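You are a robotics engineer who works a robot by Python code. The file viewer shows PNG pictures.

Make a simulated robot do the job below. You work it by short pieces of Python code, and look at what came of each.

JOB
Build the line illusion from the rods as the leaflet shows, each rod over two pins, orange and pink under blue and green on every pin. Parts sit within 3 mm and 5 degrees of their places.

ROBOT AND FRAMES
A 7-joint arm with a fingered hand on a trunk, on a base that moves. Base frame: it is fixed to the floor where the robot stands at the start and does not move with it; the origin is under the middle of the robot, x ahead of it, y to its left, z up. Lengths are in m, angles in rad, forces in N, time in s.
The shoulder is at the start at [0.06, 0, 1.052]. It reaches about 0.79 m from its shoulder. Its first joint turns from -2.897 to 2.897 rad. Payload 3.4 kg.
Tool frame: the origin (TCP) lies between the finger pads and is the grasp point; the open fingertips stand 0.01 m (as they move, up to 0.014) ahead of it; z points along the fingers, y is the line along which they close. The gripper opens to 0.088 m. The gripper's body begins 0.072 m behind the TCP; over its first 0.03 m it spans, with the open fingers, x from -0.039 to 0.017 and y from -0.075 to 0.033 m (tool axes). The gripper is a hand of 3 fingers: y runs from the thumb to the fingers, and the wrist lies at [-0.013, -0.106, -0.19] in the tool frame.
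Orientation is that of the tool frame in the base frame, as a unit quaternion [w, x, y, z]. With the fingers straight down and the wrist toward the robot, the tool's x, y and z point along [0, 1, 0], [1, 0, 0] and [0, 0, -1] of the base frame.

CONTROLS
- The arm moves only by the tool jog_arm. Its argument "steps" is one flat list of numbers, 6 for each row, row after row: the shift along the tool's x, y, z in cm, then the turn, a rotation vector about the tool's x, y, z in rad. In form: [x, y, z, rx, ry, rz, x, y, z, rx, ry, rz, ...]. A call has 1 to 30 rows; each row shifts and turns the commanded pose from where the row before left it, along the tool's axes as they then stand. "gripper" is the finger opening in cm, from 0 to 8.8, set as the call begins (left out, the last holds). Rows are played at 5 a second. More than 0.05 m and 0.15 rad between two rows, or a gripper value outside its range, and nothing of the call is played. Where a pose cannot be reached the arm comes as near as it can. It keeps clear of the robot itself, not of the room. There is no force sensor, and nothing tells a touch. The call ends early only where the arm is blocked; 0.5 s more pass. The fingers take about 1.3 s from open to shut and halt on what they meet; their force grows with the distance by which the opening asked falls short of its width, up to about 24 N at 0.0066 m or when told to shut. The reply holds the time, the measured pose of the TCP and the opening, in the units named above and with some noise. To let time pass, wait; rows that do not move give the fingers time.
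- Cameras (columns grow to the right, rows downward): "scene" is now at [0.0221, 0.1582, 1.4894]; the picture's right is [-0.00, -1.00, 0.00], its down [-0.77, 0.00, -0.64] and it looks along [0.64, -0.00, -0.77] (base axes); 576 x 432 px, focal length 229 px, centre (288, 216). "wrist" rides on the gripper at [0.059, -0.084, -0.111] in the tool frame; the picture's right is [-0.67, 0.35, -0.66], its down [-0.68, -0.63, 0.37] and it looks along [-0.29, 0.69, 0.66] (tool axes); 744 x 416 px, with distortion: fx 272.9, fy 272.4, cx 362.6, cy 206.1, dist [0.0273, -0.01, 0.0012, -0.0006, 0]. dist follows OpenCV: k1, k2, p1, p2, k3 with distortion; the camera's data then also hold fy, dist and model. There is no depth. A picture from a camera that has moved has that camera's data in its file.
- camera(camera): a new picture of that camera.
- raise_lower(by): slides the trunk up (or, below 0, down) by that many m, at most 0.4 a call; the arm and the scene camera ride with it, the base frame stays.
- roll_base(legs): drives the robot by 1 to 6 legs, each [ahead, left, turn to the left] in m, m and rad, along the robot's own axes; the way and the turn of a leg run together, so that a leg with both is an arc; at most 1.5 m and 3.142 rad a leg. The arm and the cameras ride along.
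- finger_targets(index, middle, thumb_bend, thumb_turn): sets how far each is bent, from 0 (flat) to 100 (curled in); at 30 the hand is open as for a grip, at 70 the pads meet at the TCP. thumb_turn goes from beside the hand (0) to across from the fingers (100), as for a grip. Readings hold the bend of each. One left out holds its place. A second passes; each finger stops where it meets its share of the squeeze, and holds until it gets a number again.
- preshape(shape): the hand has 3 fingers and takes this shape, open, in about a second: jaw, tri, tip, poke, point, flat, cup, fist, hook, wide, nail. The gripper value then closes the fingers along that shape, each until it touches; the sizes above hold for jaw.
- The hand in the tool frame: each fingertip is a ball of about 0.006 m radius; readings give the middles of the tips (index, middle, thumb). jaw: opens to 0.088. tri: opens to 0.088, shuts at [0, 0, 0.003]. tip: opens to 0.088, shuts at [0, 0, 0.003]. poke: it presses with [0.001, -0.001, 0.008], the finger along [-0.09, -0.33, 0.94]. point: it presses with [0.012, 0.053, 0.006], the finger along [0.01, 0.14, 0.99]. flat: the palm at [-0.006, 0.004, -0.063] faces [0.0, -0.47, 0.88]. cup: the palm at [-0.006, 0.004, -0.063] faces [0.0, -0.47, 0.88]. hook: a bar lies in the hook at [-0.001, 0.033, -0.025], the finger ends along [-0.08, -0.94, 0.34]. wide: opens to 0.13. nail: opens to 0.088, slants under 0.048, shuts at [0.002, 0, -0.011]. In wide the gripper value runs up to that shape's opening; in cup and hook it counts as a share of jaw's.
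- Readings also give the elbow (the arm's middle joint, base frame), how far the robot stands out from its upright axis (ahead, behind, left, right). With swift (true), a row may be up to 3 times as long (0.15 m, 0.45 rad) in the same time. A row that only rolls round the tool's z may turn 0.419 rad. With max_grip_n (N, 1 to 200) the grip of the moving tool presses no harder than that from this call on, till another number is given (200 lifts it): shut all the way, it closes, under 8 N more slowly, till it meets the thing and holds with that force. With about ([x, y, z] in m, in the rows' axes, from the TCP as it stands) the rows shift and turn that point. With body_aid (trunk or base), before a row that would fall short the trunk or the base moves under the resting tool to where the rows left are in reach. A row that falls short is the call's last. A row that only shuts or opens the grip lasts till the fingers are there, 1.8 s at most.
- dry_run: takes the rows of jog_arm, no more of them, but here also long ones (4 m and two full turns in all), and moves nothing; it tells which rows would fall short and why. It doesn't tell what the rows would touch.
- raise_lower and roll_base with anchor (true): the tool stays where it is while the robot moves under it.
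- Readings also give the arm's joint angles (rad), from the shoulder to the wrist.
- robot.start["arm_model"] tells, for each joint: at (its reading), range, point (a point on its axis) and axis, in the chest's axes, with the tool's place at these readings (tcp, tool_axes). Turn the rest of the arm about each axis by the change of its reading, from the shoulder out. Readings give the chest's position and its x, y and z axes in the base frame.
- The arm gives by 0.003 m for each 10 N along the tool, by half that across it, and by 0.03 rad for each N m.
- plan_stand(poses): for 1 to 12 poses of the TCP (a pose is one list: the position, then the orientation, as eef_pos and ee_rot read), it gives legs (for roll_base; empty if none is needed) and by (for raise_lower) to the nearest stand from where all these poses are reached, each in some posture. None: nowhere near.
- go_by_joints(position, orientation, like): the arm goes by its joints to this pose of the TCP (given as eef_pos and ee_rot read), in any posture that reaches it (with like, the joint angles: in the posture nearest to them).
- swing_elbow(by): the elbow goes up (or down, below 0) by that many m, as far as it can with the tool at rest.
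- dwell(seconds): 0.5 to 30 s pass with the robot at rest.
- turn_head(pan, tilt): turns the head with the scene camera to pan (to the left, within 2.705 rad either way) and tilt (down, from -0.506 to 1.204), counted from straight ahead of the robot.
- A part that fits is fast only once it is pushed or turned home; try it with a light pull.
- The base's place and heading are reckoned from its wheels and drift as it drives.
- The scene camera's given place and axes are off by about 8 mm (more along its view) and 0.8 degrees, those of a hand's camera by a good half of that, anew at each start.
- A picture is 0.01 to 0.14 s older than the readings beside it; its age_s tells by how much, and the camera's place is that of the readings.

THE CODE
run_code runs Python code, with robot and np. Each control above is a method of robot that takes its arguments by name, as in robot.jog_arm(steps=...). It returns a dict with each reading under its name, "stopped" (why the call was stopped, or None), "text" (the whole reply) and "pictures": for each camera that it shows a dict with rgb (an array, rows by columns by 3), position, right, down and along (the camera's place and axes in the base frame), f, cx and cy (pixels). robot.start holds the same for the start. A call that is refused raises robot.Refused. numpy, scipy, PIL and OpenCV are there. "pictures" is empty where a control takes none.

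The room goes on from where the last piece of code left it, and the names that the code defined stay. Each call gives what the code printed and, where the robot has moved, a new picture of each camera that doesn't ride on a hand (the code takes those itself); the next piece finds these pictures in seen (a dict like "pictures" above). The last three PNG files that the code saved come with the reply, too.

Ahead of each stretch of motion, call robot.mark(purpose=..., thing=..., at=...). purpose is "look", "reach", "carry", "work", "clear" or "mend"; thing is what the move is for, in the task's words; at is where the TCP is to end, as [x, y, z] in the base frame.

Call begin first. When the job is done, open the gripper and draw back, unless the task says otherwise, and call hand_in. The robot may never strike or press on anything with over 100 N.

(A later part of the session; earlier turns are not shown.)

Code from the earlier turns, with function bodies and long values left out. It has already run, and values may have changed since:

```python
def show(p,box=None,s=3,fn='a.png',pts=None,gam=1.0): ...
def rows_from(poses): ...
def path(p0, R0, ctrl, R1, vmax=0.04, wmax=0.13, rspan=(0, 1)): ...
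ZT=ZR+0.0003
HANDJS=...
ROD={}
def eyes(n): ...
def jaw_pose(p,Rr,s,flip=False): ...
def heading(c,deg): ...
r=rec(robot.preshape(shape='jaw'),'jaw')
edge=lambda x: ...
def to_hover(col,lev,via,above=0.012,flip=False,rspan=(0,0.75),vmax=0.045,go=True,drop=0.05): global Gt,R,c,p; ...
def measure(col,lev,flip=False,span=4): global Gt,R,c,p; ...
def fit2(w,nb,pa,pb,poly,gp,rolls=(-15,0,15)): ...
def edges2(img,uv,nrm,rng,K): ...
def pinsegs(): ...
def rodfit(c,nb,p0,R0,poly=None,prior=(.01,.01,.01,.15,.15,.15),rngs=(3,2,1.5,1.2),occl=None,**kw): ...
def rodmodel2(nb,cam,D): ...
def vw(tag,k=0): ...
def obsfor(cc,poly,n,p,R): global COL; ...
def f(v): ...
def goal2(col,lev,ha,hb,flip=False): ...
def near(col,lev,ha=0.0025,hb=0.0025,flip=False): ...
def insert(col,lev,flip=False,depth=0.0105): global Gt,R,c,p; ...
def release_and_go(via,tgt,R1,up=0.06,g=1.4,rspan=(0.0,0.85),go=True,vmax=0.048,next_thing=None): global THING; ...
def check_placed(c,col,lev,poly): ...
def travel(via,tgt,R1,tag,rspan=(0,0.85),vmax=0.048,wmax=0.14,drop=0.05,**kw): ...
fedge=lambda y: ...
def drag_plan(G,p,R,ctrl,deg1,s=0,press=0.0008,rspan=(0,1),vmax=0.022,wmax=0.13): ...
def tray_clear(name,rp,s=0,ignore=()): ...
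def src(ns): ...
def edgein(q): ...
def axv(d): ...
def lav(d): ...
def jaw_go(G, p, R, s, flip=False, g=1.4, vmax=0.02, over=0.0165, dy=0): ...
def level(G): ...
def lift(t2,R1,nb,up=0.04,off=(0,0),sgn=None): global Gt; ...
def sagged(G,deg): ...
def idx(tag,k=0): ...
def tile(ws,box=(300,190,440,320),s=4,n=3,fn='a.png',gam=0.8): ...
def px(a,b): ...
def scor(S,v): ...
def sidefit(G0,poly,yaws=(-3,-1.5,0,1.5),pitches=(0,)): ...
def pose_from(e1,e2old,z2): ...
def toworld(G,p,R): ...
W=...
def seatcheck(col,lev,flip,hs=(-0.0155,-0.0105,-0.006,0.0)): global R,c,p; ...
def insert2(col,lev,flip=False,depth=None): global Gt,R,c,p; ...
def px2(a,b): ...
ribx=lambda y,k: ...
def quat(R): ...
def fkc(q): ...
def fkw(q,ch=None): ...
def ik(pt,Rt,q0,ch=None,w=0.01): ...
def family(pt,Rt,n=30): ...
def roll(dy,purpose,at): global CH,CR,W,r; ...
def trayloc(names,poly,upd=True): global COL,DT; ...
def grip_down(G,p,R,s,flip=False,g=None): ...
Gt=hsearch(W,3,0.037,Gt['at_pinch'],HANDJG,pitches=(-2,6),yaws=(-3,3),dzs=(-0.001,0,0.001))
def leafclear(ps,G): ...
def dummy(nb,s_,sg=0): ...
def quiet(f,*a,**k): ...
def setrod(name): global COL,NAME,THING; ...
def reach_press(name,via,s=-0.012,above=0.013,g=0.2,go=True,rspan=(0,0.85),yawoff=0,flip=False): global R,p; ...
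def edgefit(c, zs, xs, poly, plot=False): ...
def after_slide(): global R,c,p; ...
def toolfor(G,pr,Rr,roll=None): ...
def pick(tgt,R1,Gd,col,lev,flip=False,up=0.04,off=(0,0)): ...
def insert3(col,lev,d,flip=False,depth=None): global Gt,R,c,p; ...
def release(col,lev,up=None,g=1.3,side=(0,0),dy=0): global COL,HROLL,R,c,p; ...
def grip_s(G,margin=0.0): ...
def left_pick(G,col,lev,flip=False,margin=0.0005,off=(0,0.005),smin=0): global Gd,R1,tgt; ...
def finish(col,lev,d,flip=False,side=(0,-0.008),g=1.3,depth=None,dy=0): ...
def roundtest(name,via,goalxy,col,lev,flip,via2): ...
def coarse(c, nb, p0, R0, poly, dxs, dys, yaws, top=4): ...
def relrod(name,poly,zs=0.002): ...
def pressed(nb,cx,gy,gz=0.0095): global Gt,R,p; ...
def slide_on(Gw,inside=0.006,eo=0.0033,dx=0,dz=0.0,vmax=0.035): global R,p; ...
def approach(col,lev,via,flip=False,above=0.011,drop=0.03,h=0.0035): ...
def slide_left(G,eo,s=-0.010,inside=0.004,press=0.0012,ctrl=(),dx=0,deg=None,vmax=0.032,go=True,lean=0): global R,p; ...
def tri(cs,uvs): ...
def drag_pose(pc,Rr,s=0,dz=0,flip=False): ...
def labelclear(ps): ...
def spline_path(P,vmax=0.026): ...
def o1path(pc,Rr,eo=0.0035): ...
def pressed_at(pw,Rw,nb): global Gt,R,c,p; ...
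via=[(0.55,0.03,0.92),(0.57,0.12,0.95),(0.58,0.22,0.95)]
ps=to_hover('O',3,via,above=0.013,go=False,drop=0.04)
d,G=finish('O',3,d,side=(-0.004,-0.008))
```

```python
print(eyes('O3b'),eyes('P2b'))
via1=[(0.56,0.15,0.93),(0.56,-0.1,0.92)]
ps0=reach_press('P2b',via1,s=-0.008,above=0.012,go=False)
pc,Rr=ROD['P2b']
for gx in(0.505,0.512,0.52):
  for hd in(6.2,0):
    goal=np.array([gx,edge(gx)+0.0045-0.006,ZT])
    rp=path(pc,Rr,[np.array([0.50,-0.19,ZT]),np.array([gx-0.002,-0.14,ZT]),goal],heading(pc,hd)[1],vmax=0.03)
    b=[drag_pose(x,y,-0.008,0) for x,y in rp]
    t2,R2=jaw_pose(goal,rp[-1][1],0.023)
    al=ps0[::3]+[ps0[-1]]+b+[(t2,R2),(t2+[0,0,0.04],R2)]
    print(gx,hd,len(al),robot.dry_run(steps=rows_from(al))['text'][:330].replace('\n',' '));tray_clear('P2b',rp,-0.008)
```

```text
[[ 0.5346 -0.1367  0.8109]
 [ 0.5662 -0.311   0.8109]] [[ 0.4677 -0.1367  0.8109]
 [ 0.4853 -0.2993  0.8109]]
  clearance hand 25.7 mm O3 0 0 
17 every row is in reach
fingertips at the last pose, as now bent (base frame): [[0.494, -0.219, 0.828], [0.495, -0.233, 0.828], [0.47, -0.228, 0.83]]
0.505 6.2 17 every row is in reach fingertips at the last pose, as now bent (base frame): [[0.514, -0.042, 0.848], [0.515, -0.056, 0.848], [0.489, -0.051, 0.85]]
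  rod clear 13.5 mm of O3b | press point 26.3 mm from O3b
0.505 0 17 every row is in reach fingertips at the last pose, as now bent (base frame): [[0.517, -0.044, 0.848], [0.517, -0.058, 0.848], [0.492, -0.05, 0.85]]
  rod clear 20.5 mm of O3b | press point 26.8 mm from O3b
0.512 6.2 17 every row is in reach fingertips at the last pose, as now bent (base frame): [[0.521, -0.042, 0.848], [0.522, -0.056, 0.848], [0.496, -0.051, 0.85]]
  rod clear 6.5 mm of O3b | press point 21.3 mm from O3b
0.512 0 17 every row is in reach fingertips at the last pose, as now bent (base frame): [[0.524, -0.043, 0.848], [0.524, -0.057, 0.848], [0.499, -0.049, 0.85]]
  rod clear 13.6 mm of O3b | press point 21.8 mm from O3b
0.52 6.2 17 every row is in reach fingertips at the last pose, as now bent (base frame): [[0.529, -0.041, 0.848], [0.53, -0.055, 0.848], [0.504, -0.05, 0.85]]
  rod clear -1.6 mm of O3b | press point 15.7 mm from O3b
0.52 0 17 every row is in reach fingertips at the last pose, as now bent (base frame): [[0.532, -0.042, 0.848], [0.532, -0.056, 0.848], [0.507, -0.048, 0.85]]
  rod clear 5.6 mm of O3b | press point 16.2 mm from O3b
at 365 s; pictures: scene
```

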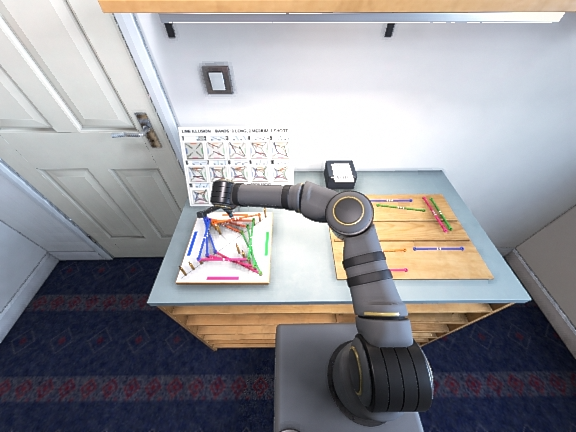

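```python
print([ (j['range']) for j in robot.start['arm_model']['joints']] if 'joints' in robot.start['arm_model'] else robot.start['arm_model'])
for gx in(0.461,0.475,0.49):
    goal=np.array([gx,edge(gx)+0.0045-0.006,ZT])
    rp=path(pc,Rr,[goal],Rr,vmax=0.03)
    b=[drag_pose(x,y,-0.008,0) for x,y in rp]
    t2,R2=jaw_pose(goal,rp[-1][1],0.023)
    al=ps0[::3]+[ps0[-1]]+b+[(t2,R2),(t2+[0,0,0.04],R2)]
    print(gx,len(al),robot.dry_run(steps=rows_from(al))['text'][:400].replace('\n',' '))
print(r['chest position'],r['joint angles'])
```

```text
{'at': [1.20253, -0.24086, -0.17698, 2.03121, 0.62116, 1.26973, -1.54497], 'range': [[-2.86234, 2.86234], [-1.46608, 2.05949], [-2.56563, 2.56563], [0.03491, 2.56563], [-2.86234, 2.86234], [-2.00713, 2.00713], [-3.00197, 3.00197]], 'point': [[0.0608, -0.0002, -0.1532], [0.0609, -0.0003, 0.0003], [0.0543, 0.0171, 0.0762], [0.0449, 0.0249, 0.2612], [0.0648, -0.0777, 0.2726], [0.1069, -0.2793, 0.2258], [0.1489, -0.2793, 0.1698]], 'axis': [[-0.0008, 0.0003, -1.0], [0.933, 0.3599, -0.0007], [-0.085, 0.2223, 0.9713], [0.98, 0.1948, 0.0412], [0.1991, -0.9546, -0.2216], [0.7991, 0.0272, 0.6006], [0.6008, 0.0002, -0.7994]], 'slides': [False, False, False, False, False, False, False], 'tcp': [0.2125, -0.2667, 0.0358], 'tool_axes': [[-0.0012, 1.0, -0.0007], [1.0, 0.0012, -0.0013], [-0.0013, -0.0007, -1.0]]}
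0.461 16 would fall short: row 10, 11, 12, 13, 14, 15 (row 10: joint 4 at its end (1 is at the shoulder); short by 0.028 m and 0.0 rad; the last pose is in reach with the trunk moved by -0.15 m; with body_aid the robot looks for a place from which the rows are in reach) fingertips at the last pose, as now bent (base frame): [[0.47, -0.047, 0.848], [0.471, -0.061, 0.848], [0.445, -0.056, 0.85]]
0.475 16 would fall short: row 10, 11, 12, 13, 14, 15 (row 10: joint 4 at its end (1 is at the shoulder); short by 0.019 m and 0.0 rad; the last pose is in reach with the trunk moved by -0.15 m; with body_aid the robot looks for a place from which the rows are in reach) fingertips at the last pose, as now bent (base frame): [[0.484, -0.046, 0.848], [0.485, -0.06, 0.848], [0.46, -0.054, 0.85]]
0.49 16 would fall short: row 11, 12, 13, 14, 15 (row 11: joint 4 at its end (1 is at the shoulder); short by 0.029 m and 0.0 rad; the last pose is in reach with the trunk moved by -0.1 m; with body_aid the robot looks for a place from which the rows are in reach) fingertips at the last pose, as now bent (base frame): [[0.498, -0.044, 0.848], [0.5, -0.058, 0.848], [0.474, -0.053, 0.85]]
[0.1074, -0.1148, 1.0499] [0.003, 1.189, 1.25, 1.374, -1.745, 1.079, 1.216]
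at 365 s; pictures: scene
```

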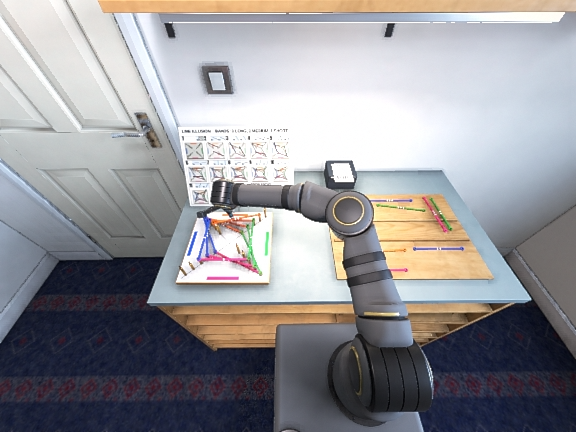

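```python
q=np.array([1.361,1.091,1.309,2.349,-2.1,0.724,1.297])
for gx in(0.505,0.511):
    goal=np.array([gx,edge(gx)+0.0045-0.006,ZT])
    rp=path(pc,Rr,[np.array([0.505,-0.20,ZT]),np.array([gx,-0.15,ZT]),goal],heading(pc,3)[1],vmax=0.03)
    b=[drag_pose(x,y,-0.004,0) for x,y in rp]+[jaw_pose(goal,rp[-1][1],0.023)]
    print(gx,[ik(x,y,q)[0][[3,5]].round(2).tolist() for x,y in b]);tray_clear('P2b',rp,-0.004)
G=reach_press('P2b',via1,s=-0.004,above=0.012)
show(W,None,2,'a.png',pts=G['uv'])
trayloc(['O3b'],HANDJS,upd=False)
```

```text
0.505 [[2.48, 0.21], [2.47, 0.29], [2.47, 0.43], [2.49, 0.55], [2.51, 0.66], [2.53, 0.76], [2.53, 0.84], [2.53, 0.88], [2.55, 0.97]]
  rod clear 17.2 mm of O3b | press point 24.2 mm from O3b
0.511 [[2.48, 0.21], [2.47, 0.29], [2.46, 0.43], [2.48, 0.55], [2.5, 0.66], [2.51, 0.76], [2.51, 0.84], [2.51, 0.88], [2.52, 0.97]]
  rod clear 11.2 mm of O3b | press point 19.6 mm from O3b
  clearance hand 25.7 mm O3 0 0 
P2b hover 16 rows  p [ 0.4796 -0.2221  0.831 ] err [-1.8  0.3 -1.9] [-0.06 -0.06  0.13] gap 0.0013 q [2.065, 1.171, 1.382, 2.487, -1.881, 0.572, 0.667] t 369.9
   P2b off map [-0.8  0.6 -0.5] n 208 inl 0.96
mid [ 475.69 -217.41  810.42] eyes [[466.8, -136.1, 810.4], [484.6, -298.7, 810.4]] yaw 96.24 pitch(+end down) -0.00 roll -1.3 med 0.16 n 208 inl 0.96
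   O3b [[-1.8, 0.5, -0.3], [-5.0, -0.1, -0.3]] 107 0.96
at 370 s; pictures: scene, a.png
```

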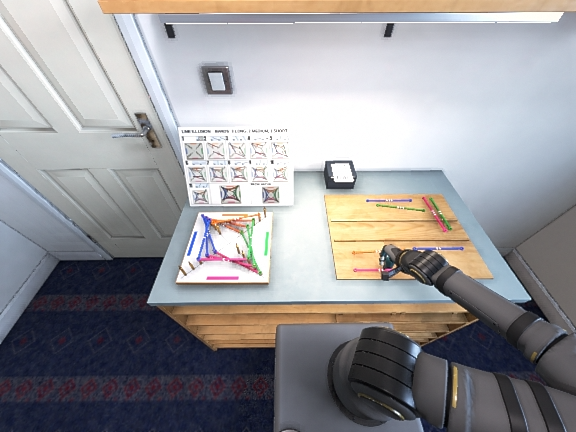

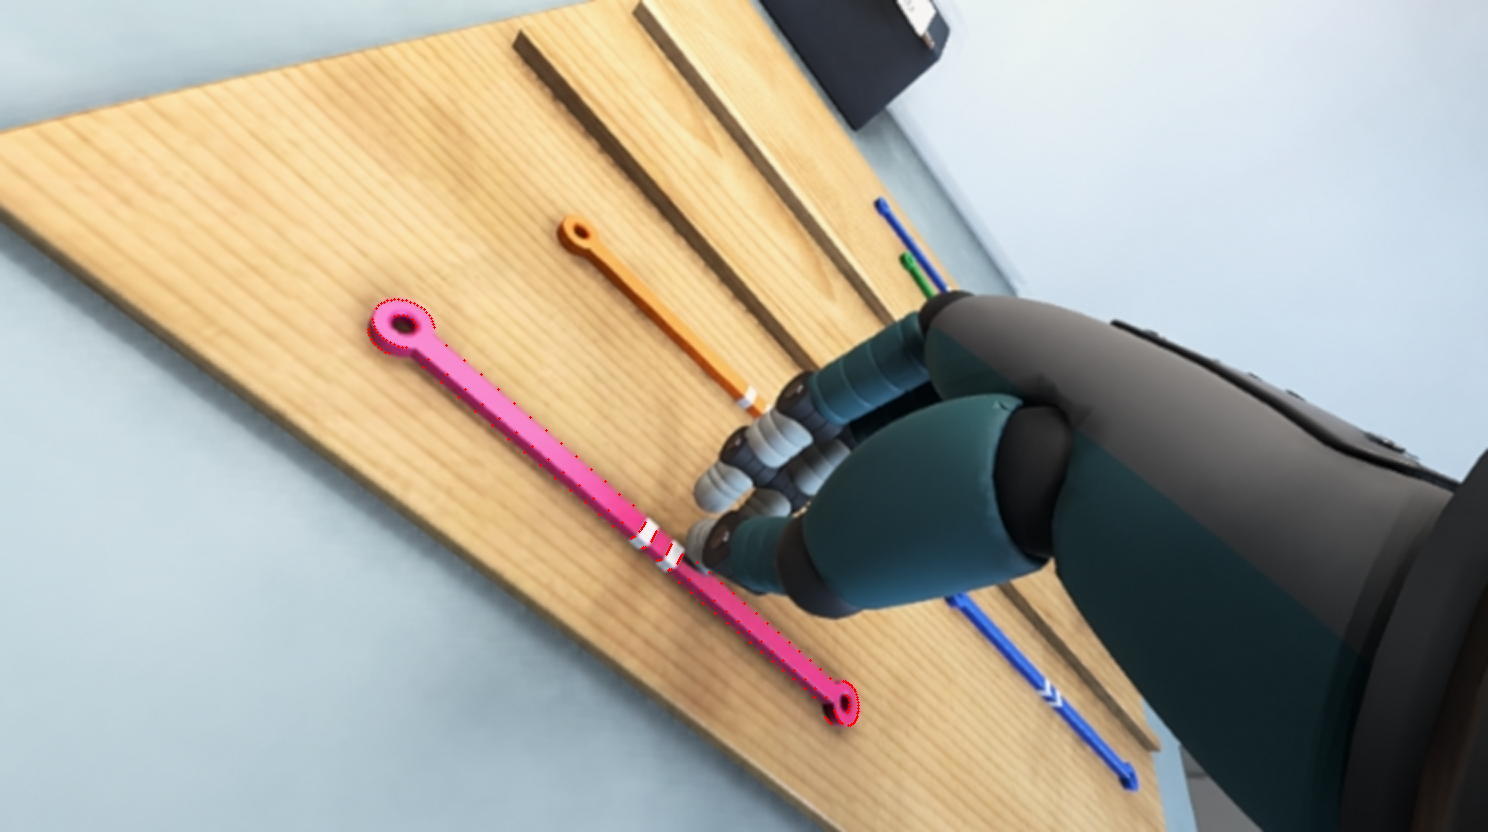

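```python
kw=dict(s=-0.005,inside=0.007,dx=0.046,deg=4,ctrl=[(0.493,-0.185),(0.511,-0.14)],vmax=0.026)
ps,rp=slide_left(G,0.0045,go=False,**kw);print(rp[-1][0])
q=np.array(r['joint angles']);o=[]
for x,y in ps: q=ik(x,y,q)[0];o.append(q[3].round(2))
print(o)
G=slide_left(G,0.0045,**kw)
```

```text
rod clear 9.5 mm of O3b | press point 21.8 mm from O3b
every row is in reach
fingertips at the last pose, as now bent (base frame): [[0.526, -0.072, 0.827], [0.527, -0.086, 0.827], [0.512, -0.078, 0.827]]
[ 0.5116 -0.0728  0.8104]
[np.float64(2.49), np.float64(2.48), np.float64(2.48), np.float64(2.48), np.float64(2.48), np.float64(2.48), np.float64(2.49), np.float64(2.5), np.float64(2.5), np.float64(2.51), np.float64(2.51), np.float64(2.51), np.float64(2.5), np.float64(2.5), np.float64(2.51), np.float64(2.51)]
  rod clear 9.5 mm of O3b | press point 21.8 mm from O3b
P2b slide 15 rows  p [ 0.5169 -0.0761  0.8295] err [-0.6  1.3  1.3] [ 0.17  0.02 -0.42] gap 0.0031 q [1.484, 1.367, 1.401, 2.499, -2.224, 1.045, 1.302] t 373.3
   P2b off map [-1.5  0.7  0.5] n 208 inl 0.96
   edge offset 4.0 mm, n 24, spread 0.2
mid [510.11 -72.13 811.4 ] eyes [[501.9, 9.2, 811.4], [518.3, -153.5, 811.4]] yaw 95.73 pitch(+end down) -0.01 roll -1.0 med 0.11 n 208 inl 0.96
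   middle inside the edge by 5.7 mm
at 373 s; pictures: scene, a.png
```

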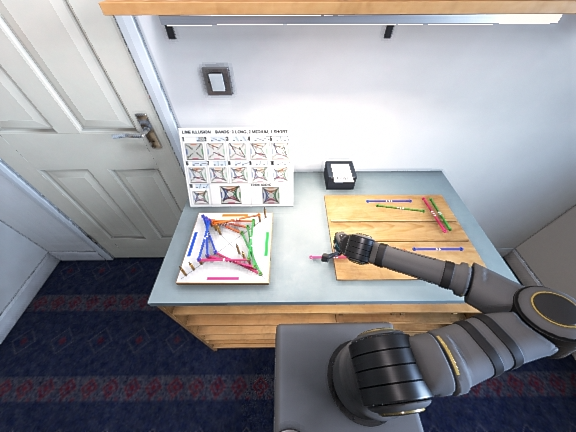

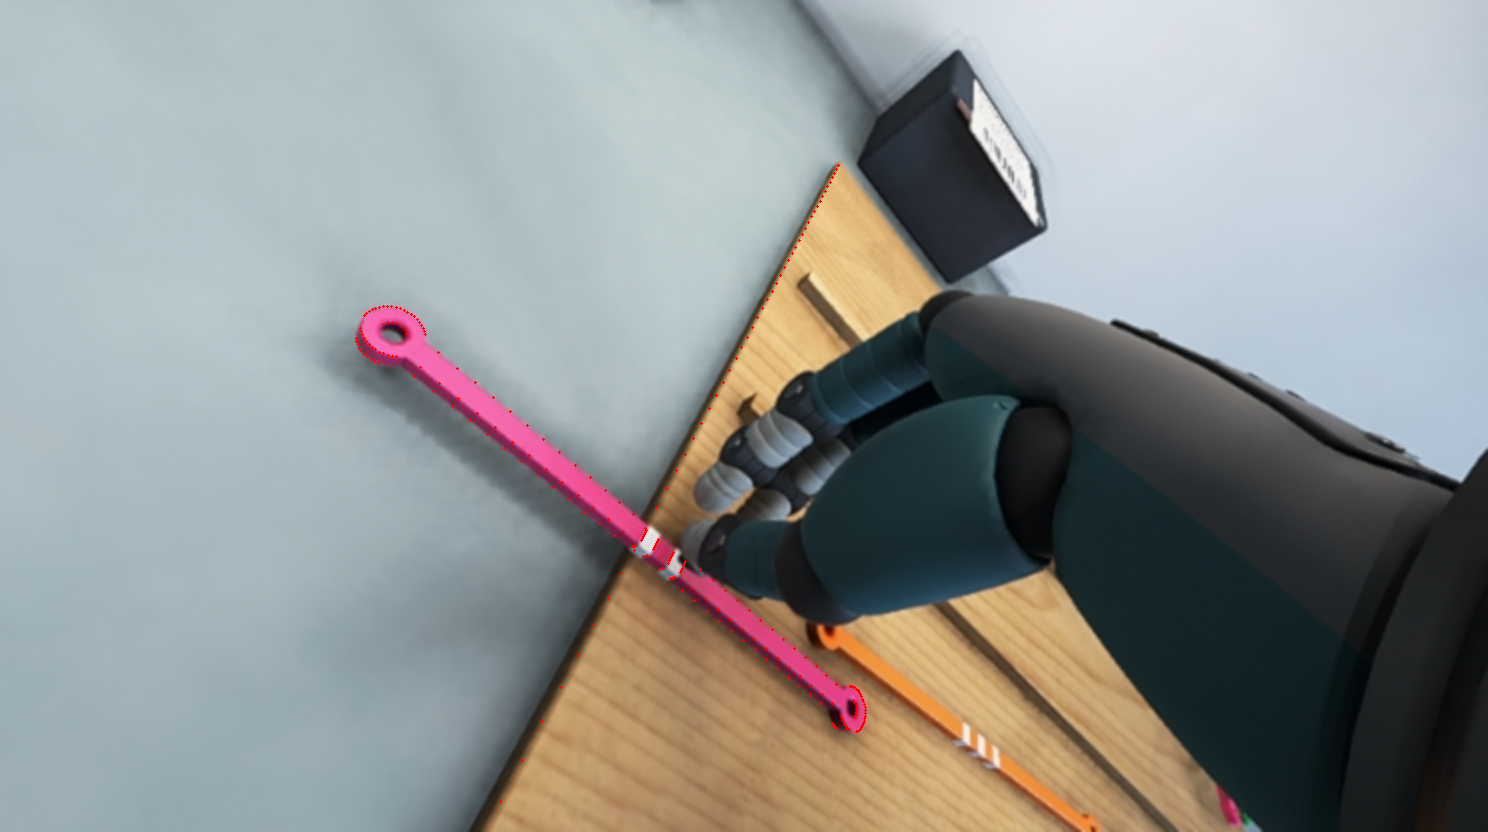

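```python
left_pick(G,'P',3,off=(0.003,0.006))
via=[(0.52,0.03,0.92),(0.50,0.13,0.95),(0.45,0.25,0.95)]
ps=to_hover('P',3,via,above=0.013,go=False,drop=0.04)
show(W,None,2,'a.png',pts=Gt['uv'])
```

```text
jaw down 5 rows  p [ 0.5073 -0.0494  0.813 ] err [ 0.8 -0.7  0. ] [0.11 0.12 0.2 ] gap 0.0148 q [1.388, 1.393, 1.335, 2.515, -2.32, 1.091, 1.401] t 374.7
   at pinch [ 0.  -0.3  1.9] inl 0.95 145
mid [-22.49  -0.18   1.89] eyes [[59.3, -0.4, 1.9], [-104.2, 0.1, 1.8]] yaw -0.19 pitch(+end down) 0.03 roll 1.3 med 0.15 n 145 inl 0.95
close 4 rows  p [ 0.5062 -0.0505  0.8137] err [ 1.1 -1.7  0.7] [0.14 0.13 0.19] gap 0.0062 q [1.391, 1.391, 1.339, 2.522, -2.32, 1.093, 1.403] t 375.6
mid [-22.65   1.87   2.08] eyes [[59.1, 2.6, 2.2], [-104.4, 1.1, 1.9]] yaw 0.51 pitch(+end down) 0.11 roll -3.0 med 0.12 n 151 inl 0.95
    at pinch [-0.   2.1  2.1]
lift 4 rows  p [ 0.5081 -0.044   0.8527] err [-0.  -1.2 -0.3] [0.03 0.05 0.1 ] gap 0.0058 q [1.403, 1.353, 1.499, 2.529, -2.145, 1.134, 1.351] t 376.9
mid [-22.77   1.81   1.48] eyes [[59.0, -0.1, 0.3], [-104.5, 3.7, 2.7]] yaw -1.35 pitch(+end down) -0.85 roll -2.5 med 0.13 n 151 inl 0.97
    at pinch [0.  1.3 1.1]
  clearance hand 27.8 mm P2 0 12 | rod 12.3 mm (np.str_('SW3'), 12)
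  rows 13 yaw 18.5
every row is in reach
fingertips at the last pose, as now bent (base frame): [[0.436, 0.334, 0.883], [0.442, 0.321, 0.883], [0.425, 0.325, 0.884]]
at 377 s; pictures: scene, a.png
```

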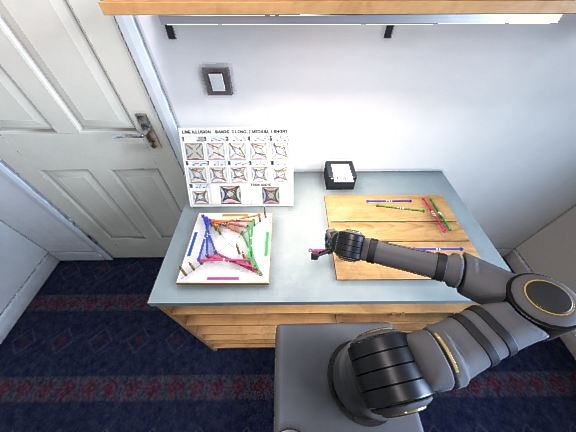

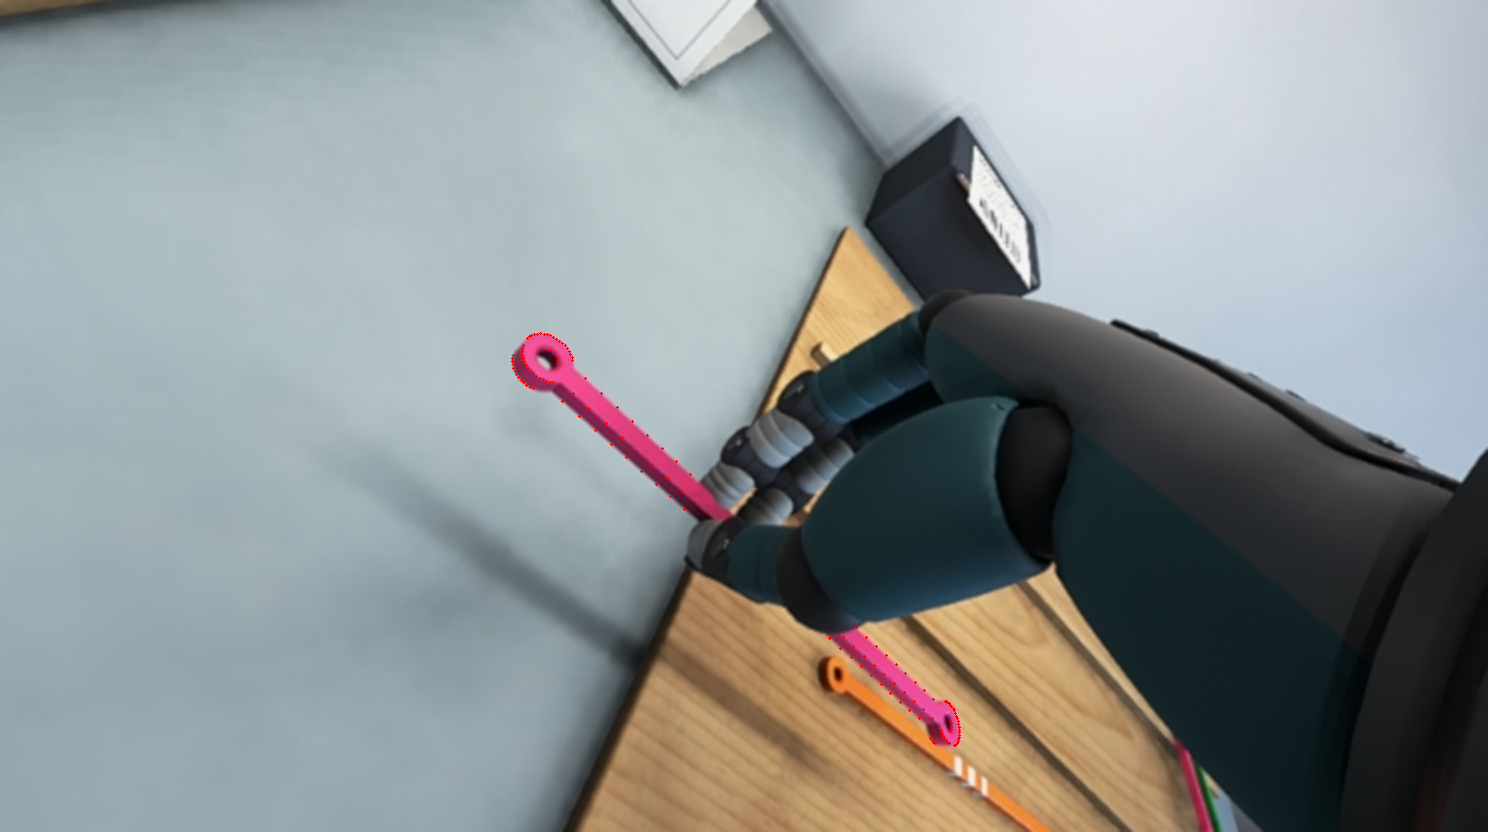

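```python
d=approach('P',3,via,False,above=0.013,drop=0.04)
```

```text
clearance hand 27.8 mm P2 0 12 | rod 12.3 mm (np.str_('SW3'), 12)
  rows 13 yaw 18.5
P3 hover 13 rows  p [0.432  0.3269 0.8845] err [ 1.3  0.2 -1.1] [-0.18 -0.1   0.  ] gap 0.0058 q [-0.112, 1.267, 1.41, 1.717, -1.946, 1.428, 1.686] t 380.6
mid [-22.96   1.79   1.33] eyes [[58.7, -1.2, -1.0], [-104.6, 4.7, 3.7]] yaw -2.07 pitch(+end down) -1.66 roll -2.2 med 0.17 n 148 inl 0.93
    at pinch [0.  1.  0.7]
  board d [ 2.8  0.8  1.1  0.   0.2 -4.3] n 201 med 0.13 inl 0.95
  eye-pin (along, across, underside over tip) +end [-0.7 -0.5 13.4]  -end [-0.9 -1.9 11.4]
P3 near 2 rows  p [0.4296 0.327  0.8765] err [-3.8 -0.7  0.1] [-0.04  0.17 -0.16] gap 0.0058 q [-0.127, 1.281, 1.403, 1.707, -1.953, 1.445, 1.693] t 381.5
mid [-22.96   1.71   1.17] eyes [[58.7, -1.4, -1.3], [-104.6, 4.8, 3.7]] yaw -2.17 pitch(+end down) -1.76 roll -2.4 med 0.19 n 148 inl 0.86
    at pinch [0.  0.8 0.5]
  board d [ 3.4  0.7  1.  -1.8 -0.5 -3.4] n 185 med 0.13 inl 0.91
  eye-pin (along, across, underside over tip) +end [-0.3  0.8  5.1]  -end [-0.5  0.6  4.6]
at 382 s; pictures: scene, a.png
```

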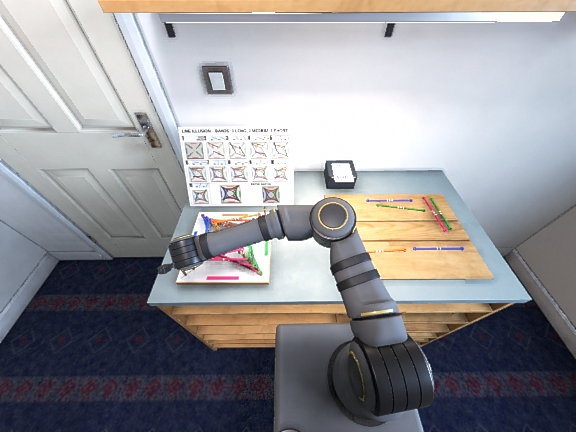

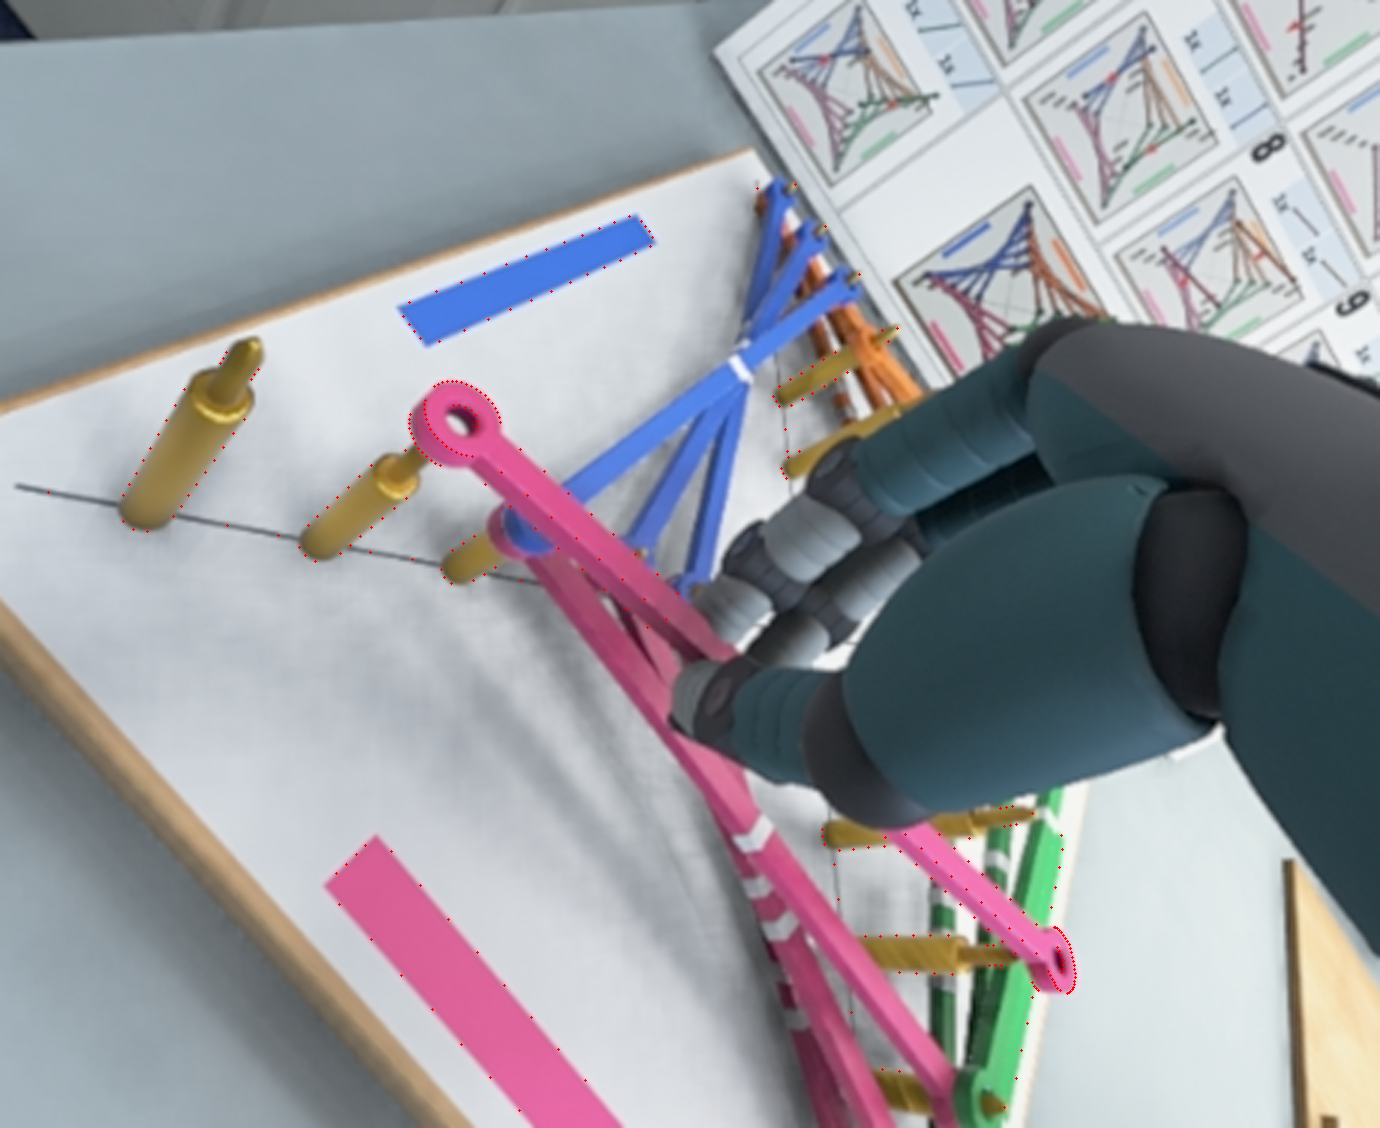

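```python
d,G=finish('P',3,d,side=(0.003,-0.008))
```

```text
P3 insert 6 rows  p [0.4314 0.3276 0.8616] err [-2.2 -0.2 -0.6] [-0.13  0.23 -0.38] gap 0.0058 q [-0.14, 1.299, 1.368, 1.703, -1.976, 1.422, 1.712] t 383.1
  board d [ 2.2  1.4  0.6 -2.8  0.4 -5. ] n 159 med 0.16 inl 0.90
   inl 0.79 n 131
  eye-pin (along, across, underside over tip) +end [  0.2   0.2 -13. ]  -end [ 0.1 -0.6 -5.8]
  clearance hand 21.5 mm P2 0 0 
release 4 rows  p [0.4344 0.3198 0.8947] err [ 1.4 -0.1  0.8] [-0.15 -0.25 -0.11] gap 0.0124 q [-0.096, 1.248, 1.438, 1.723, -1.918, 1.463, 1.662] t 385.1
  board d [ 1.7  1.1  1.  -0.6  0.  -5. ] n 195 med 0.17 inl 0.93
  placed P 3 eye errors mm [[0.4, -0.2, 1.2], [0.1, -0.4, 1.4]] n 155 inl 0.85
at 385 s; pictures: scene, a.png, b.png
```

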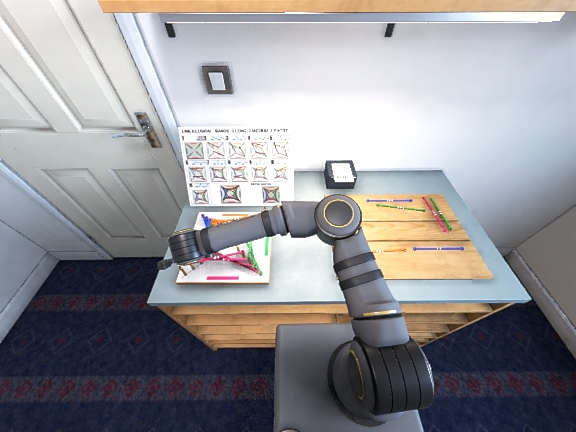

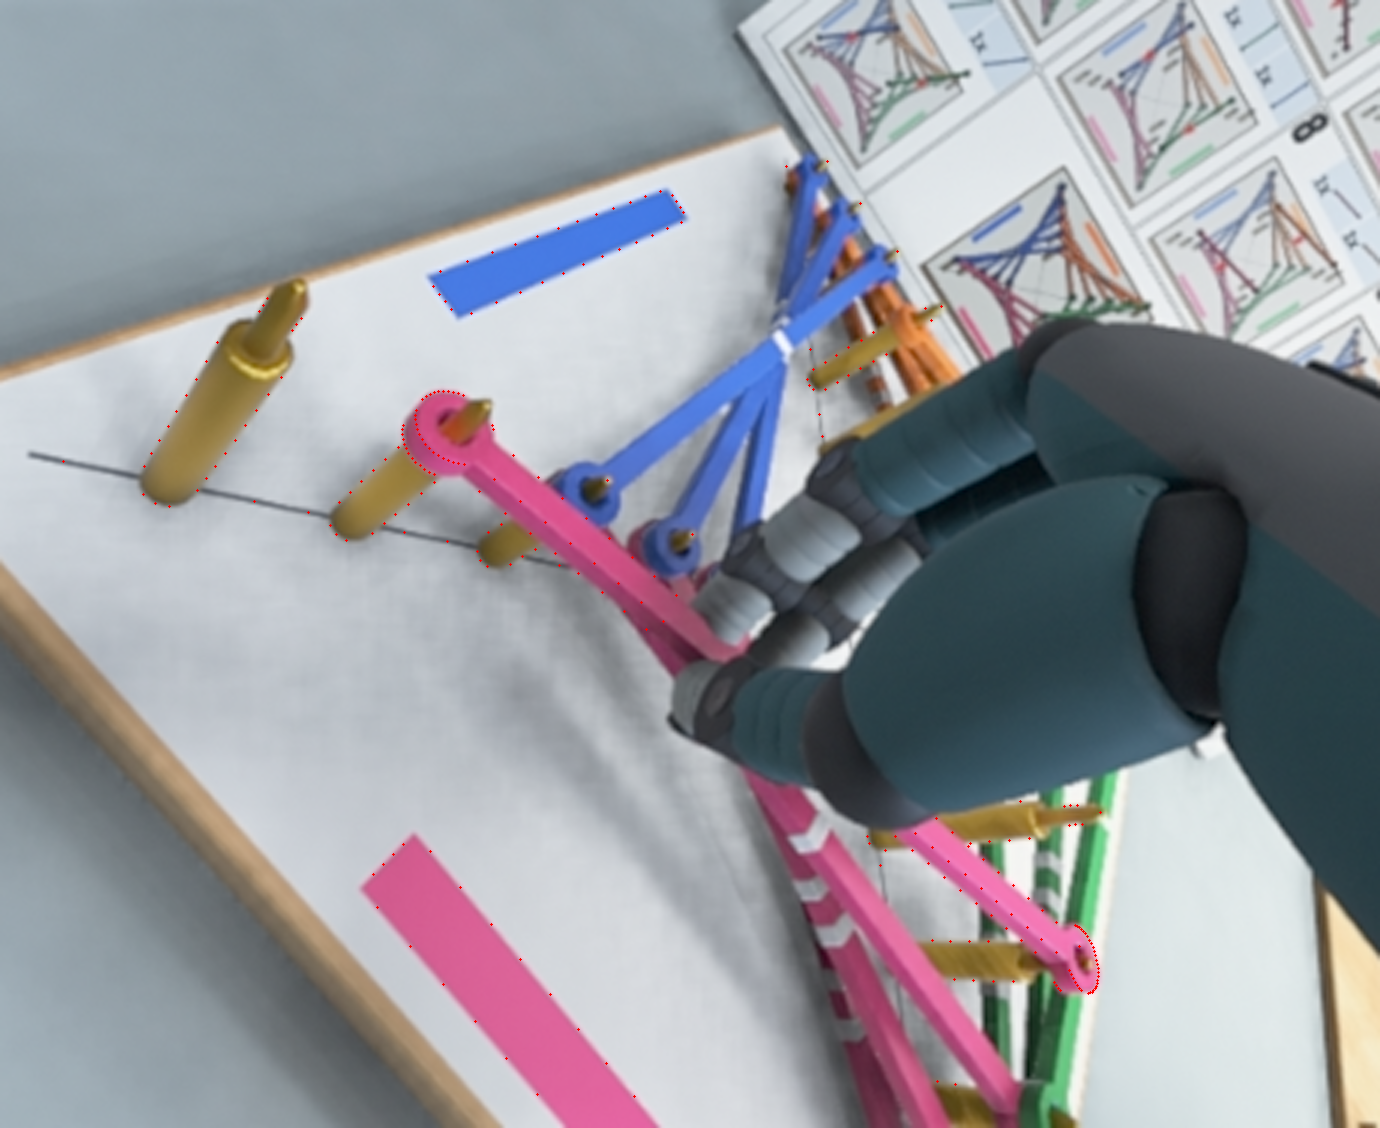

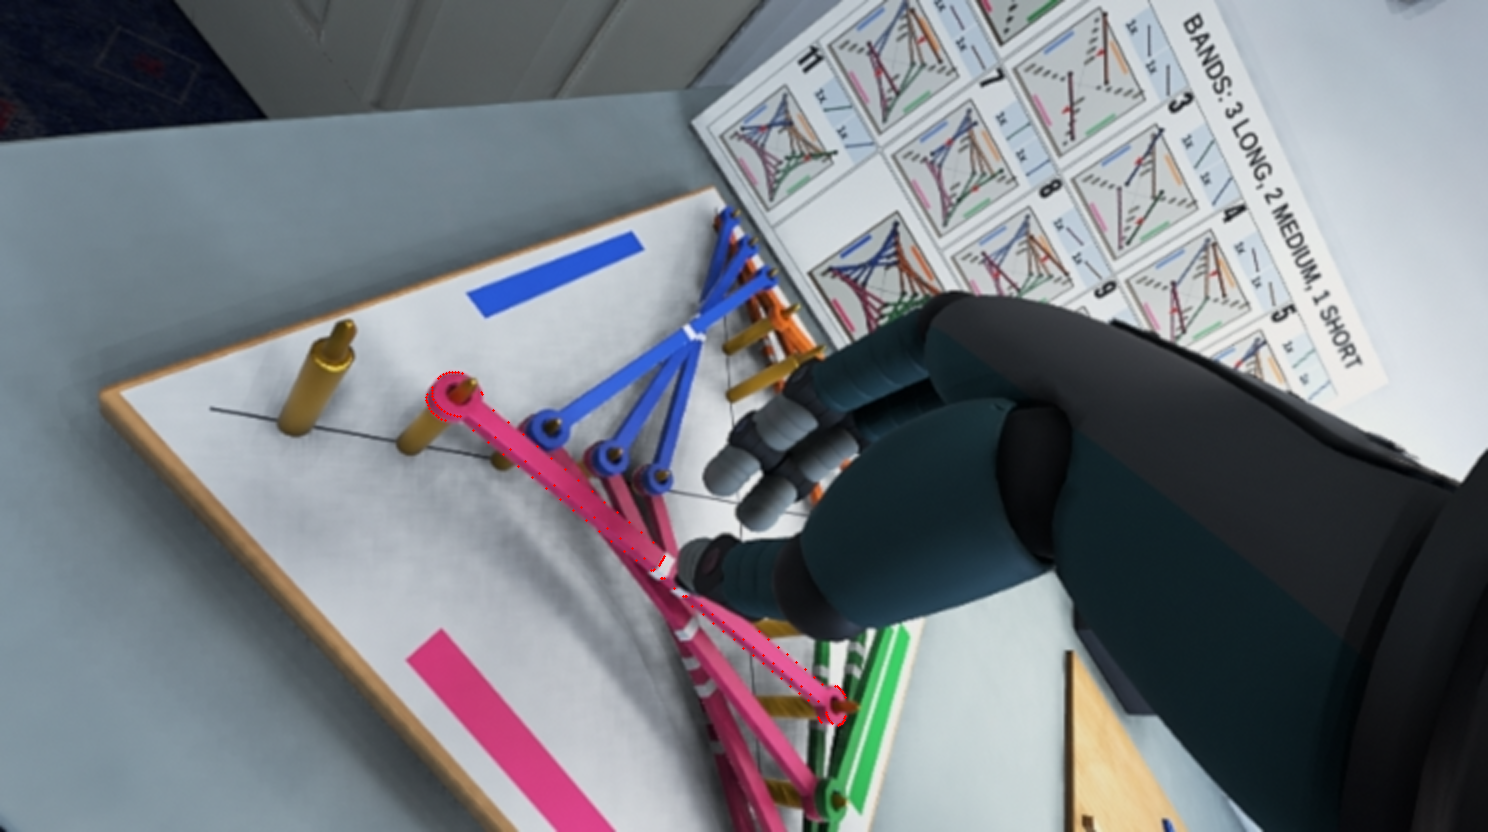

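```python
e=np.array([[0.5332,-0.1363,ZT],[0.5622,-0.311,ZT]]);ROD['O3b']=heading(e.mean(0),np.degrees(np.arctan2(*(e[0]-e[1])[[1,0]]))-90);print(eyes('O3b'))
via1=[(0.52,0.15,0.93),(0.60,-0.1,0.93)];via=[(0.52,0.03,0.92),(0.52,0.13,0.95),(0.48,0.28,0.95)]
pc,Rr=ROD['B2b'];ps0=reach_press('B2b',via1,s=-0.005,above=0.012,go=False)
goal=np.array([0.510,edge(0.51)-0.0025,ZT]);ctrl=[(0.540,-0.41),(0.53,-0.36),(0.52,-0.2)]
rp=path(pc,Rr,[np.r_[k,ZT] for k in ctrl]+[goal],Rr,vmax=0.036);tray_clear('B2b',rp,-0.005)
b=[drag_pose(x,y,-0.005,0) for x,y in rp];t2,R2=jaw_pose(goal,Rr,0.023)
al=ps0[::3]+[ps0[-1]]+b+[(t2,R2),(t2+[0,0,0.04],R2)];print(len(al),robot.dry_run(steps=rows_from(al))['text'][:200])
G=reach_press('B2b',via1,s=-0.005,above=0.012)
show(W,None,2,'a.png',pts=G['uv'])
trayloc(['O3b'],HANDJS,upd=False)
```

```text
[[ 0.5332 -0.1362  0.8109]
 [ 0.5622 -0.3111  0.8109]]
  clearance hand 19.0 mm SE4 3 3 
23 every row is in reach
fingertips at the last pose, as now bent (base frame): [[0.596, -0.428, 0.83], [0.598, -0.443, 0.83], [0.572, -0.436, 0.83]]
  rod clear 7.5 mm of O3b | press point 12.2 mm from O3b
25 every row is in reach
fingertips at the last pose, as now bent (base frame): [[0.519, -0.043, 0.85], [0.52, -0.058, 0.85], [0.494, -0.051, 0.85]]
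  clearance hand 19.0 mm SE4 3 3 
B2b hover 22 rows  p [ 0.5859 -0.4346  0.8341] err [1.5 0.4 1.2] [-0.06 -0.07 -0.06] gap 0.0023 q [1.761, 1.669, 1.578, 1.464, -1.463, 0.949, -0.346] t 390.5
   B2b off map [1.2 2.  0.6] n 209 inl 0.97
mid [ 580.55 -427.54  811.48] eyes [[571.7, -346.3, 811.5], [589.4, -508.8, 811.4]] yaw 96.19 pitch(+end down) 0.03 roll -1.3 med 0.14 n 209 inl 0.97
   O3b [[1.2, 0.8, 1.0], [1.1, 0.8, 1.1]] 82 0.74
at 391 s; pictures: scene, a.png
```

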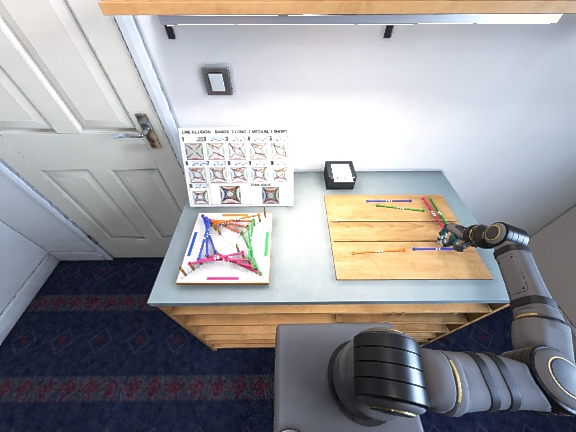

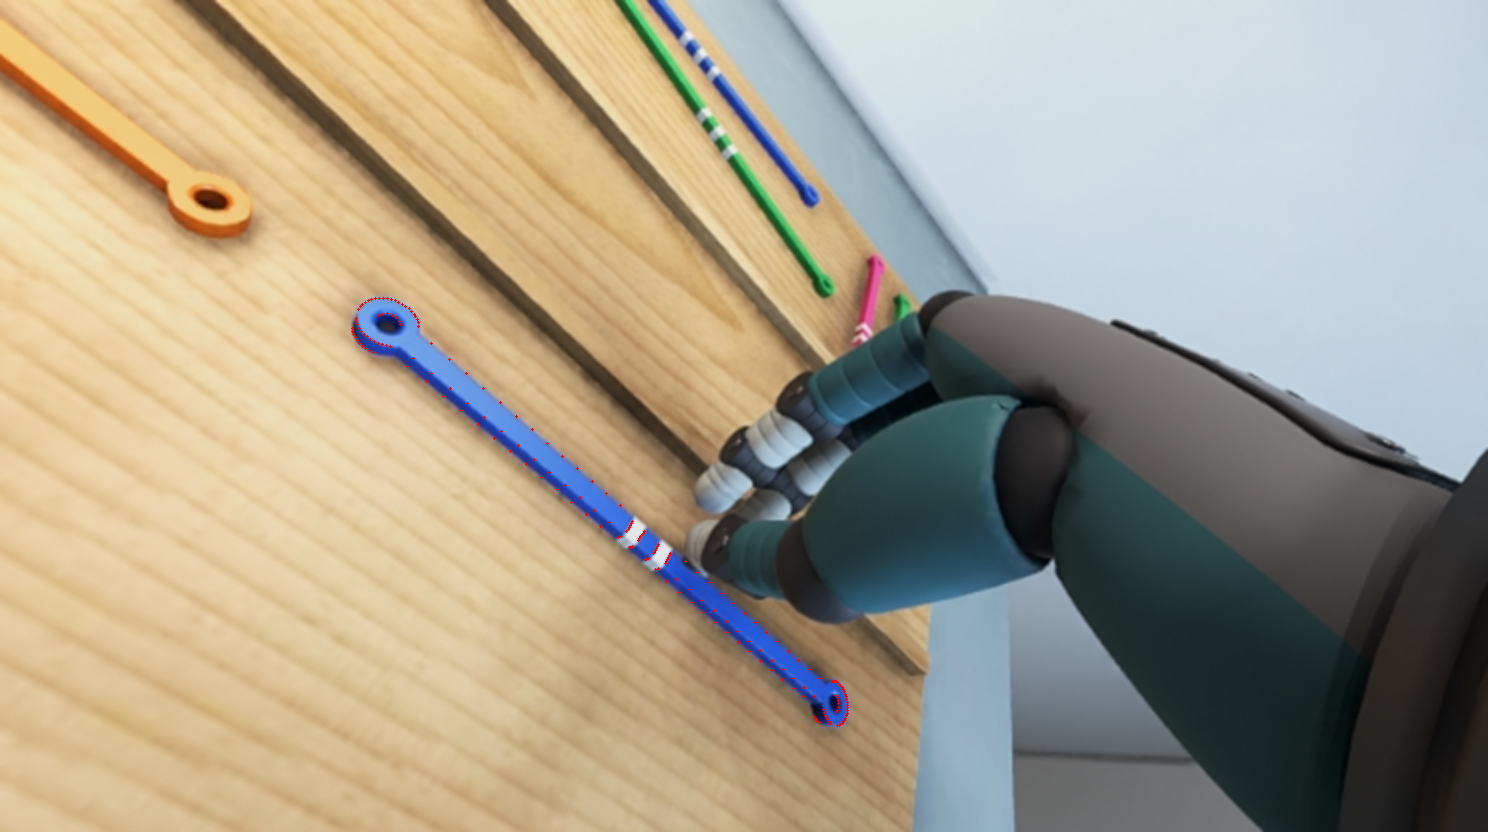

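```python
kw=dict(s=-0.005,inside=0.007,dx=-0.032,ctrl=[(0.535,-0.412),(0.522,-0.36),(0.503,-0.2),(0.505,-0.13)],vmax=0.034)
ps,rp=slide_left(G,0.004,go=False,**kw);print(np.array([x[:2] for x,y in rp]).round(3).tolist())
q=np.array(r['joint angles']);o=[]
for x,y in ps: q=ik(x,y,q)[0];o.append(float(q[3].round(2)))
print(o)
if max(o)<2.545: G=slide_left(G,0.004,**kw)
```

```text
rod clear 7.1 mm of O3b | press point 19.5 mm from O3b
every row is in reach
fingertips at the last pose, as now bent (base frame): [[0.521, -0.073, 0.826], [0.523, -0.087, 0.826], [0.507, -0.08, 0.826]]
[[0.581, -0.428], [0.571, -0.423], [0.557, -0.412], [0.544, -0.39], [0.533, -0.359], [0.525, -0.326], [0.519, -0.293], [0.515, -0.26], [0.512, -0.227], [0.509, -0.194], [0.508, -0.161], [0.507, -0.128], [0.508, -0.102], [0.509, -0.084], [0.51, -0.073]]
[1.47, 1.47, 1.47, 1.47, 1.47, 1.52, 1.62, 1.76, 1.91, 2.04, 2.15, 2.25, 2.34, 2.41, 2.46, 2.5, 2.51, 2.51, 2.51, 2.51, 2.51, 2.51]
  rod clear 7.1 mm of O3b | press point 19.5 mm from O3b
B2b slide 21 rows  p [ 0.514  -0.0789  0.8305] err [-2.2 -1.1  1.2] [0.02 0.01 0.26] gap 0.0025 q [1.557, 1.702, 1.449, 2.51, -2.299, 1.255, 1.056] t 395.2
   B2b off map [-1.5  0.3  1.8] n 208 inl 0.98
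   edge offset 3.0 mm, n 27, spread 0.2
mid [508.62 -73.11 812.67] eyes [[500.4, 8.2, 812.9], [516.8, -154.5, 812.5]] yaw 95.75 pitch(+end down) 0.14 roll -1.2 med 0.11 n 208 inl 0.98
   middle inside the edge by 5.5 mm
at 395 s; pictures: scene, a.png
```

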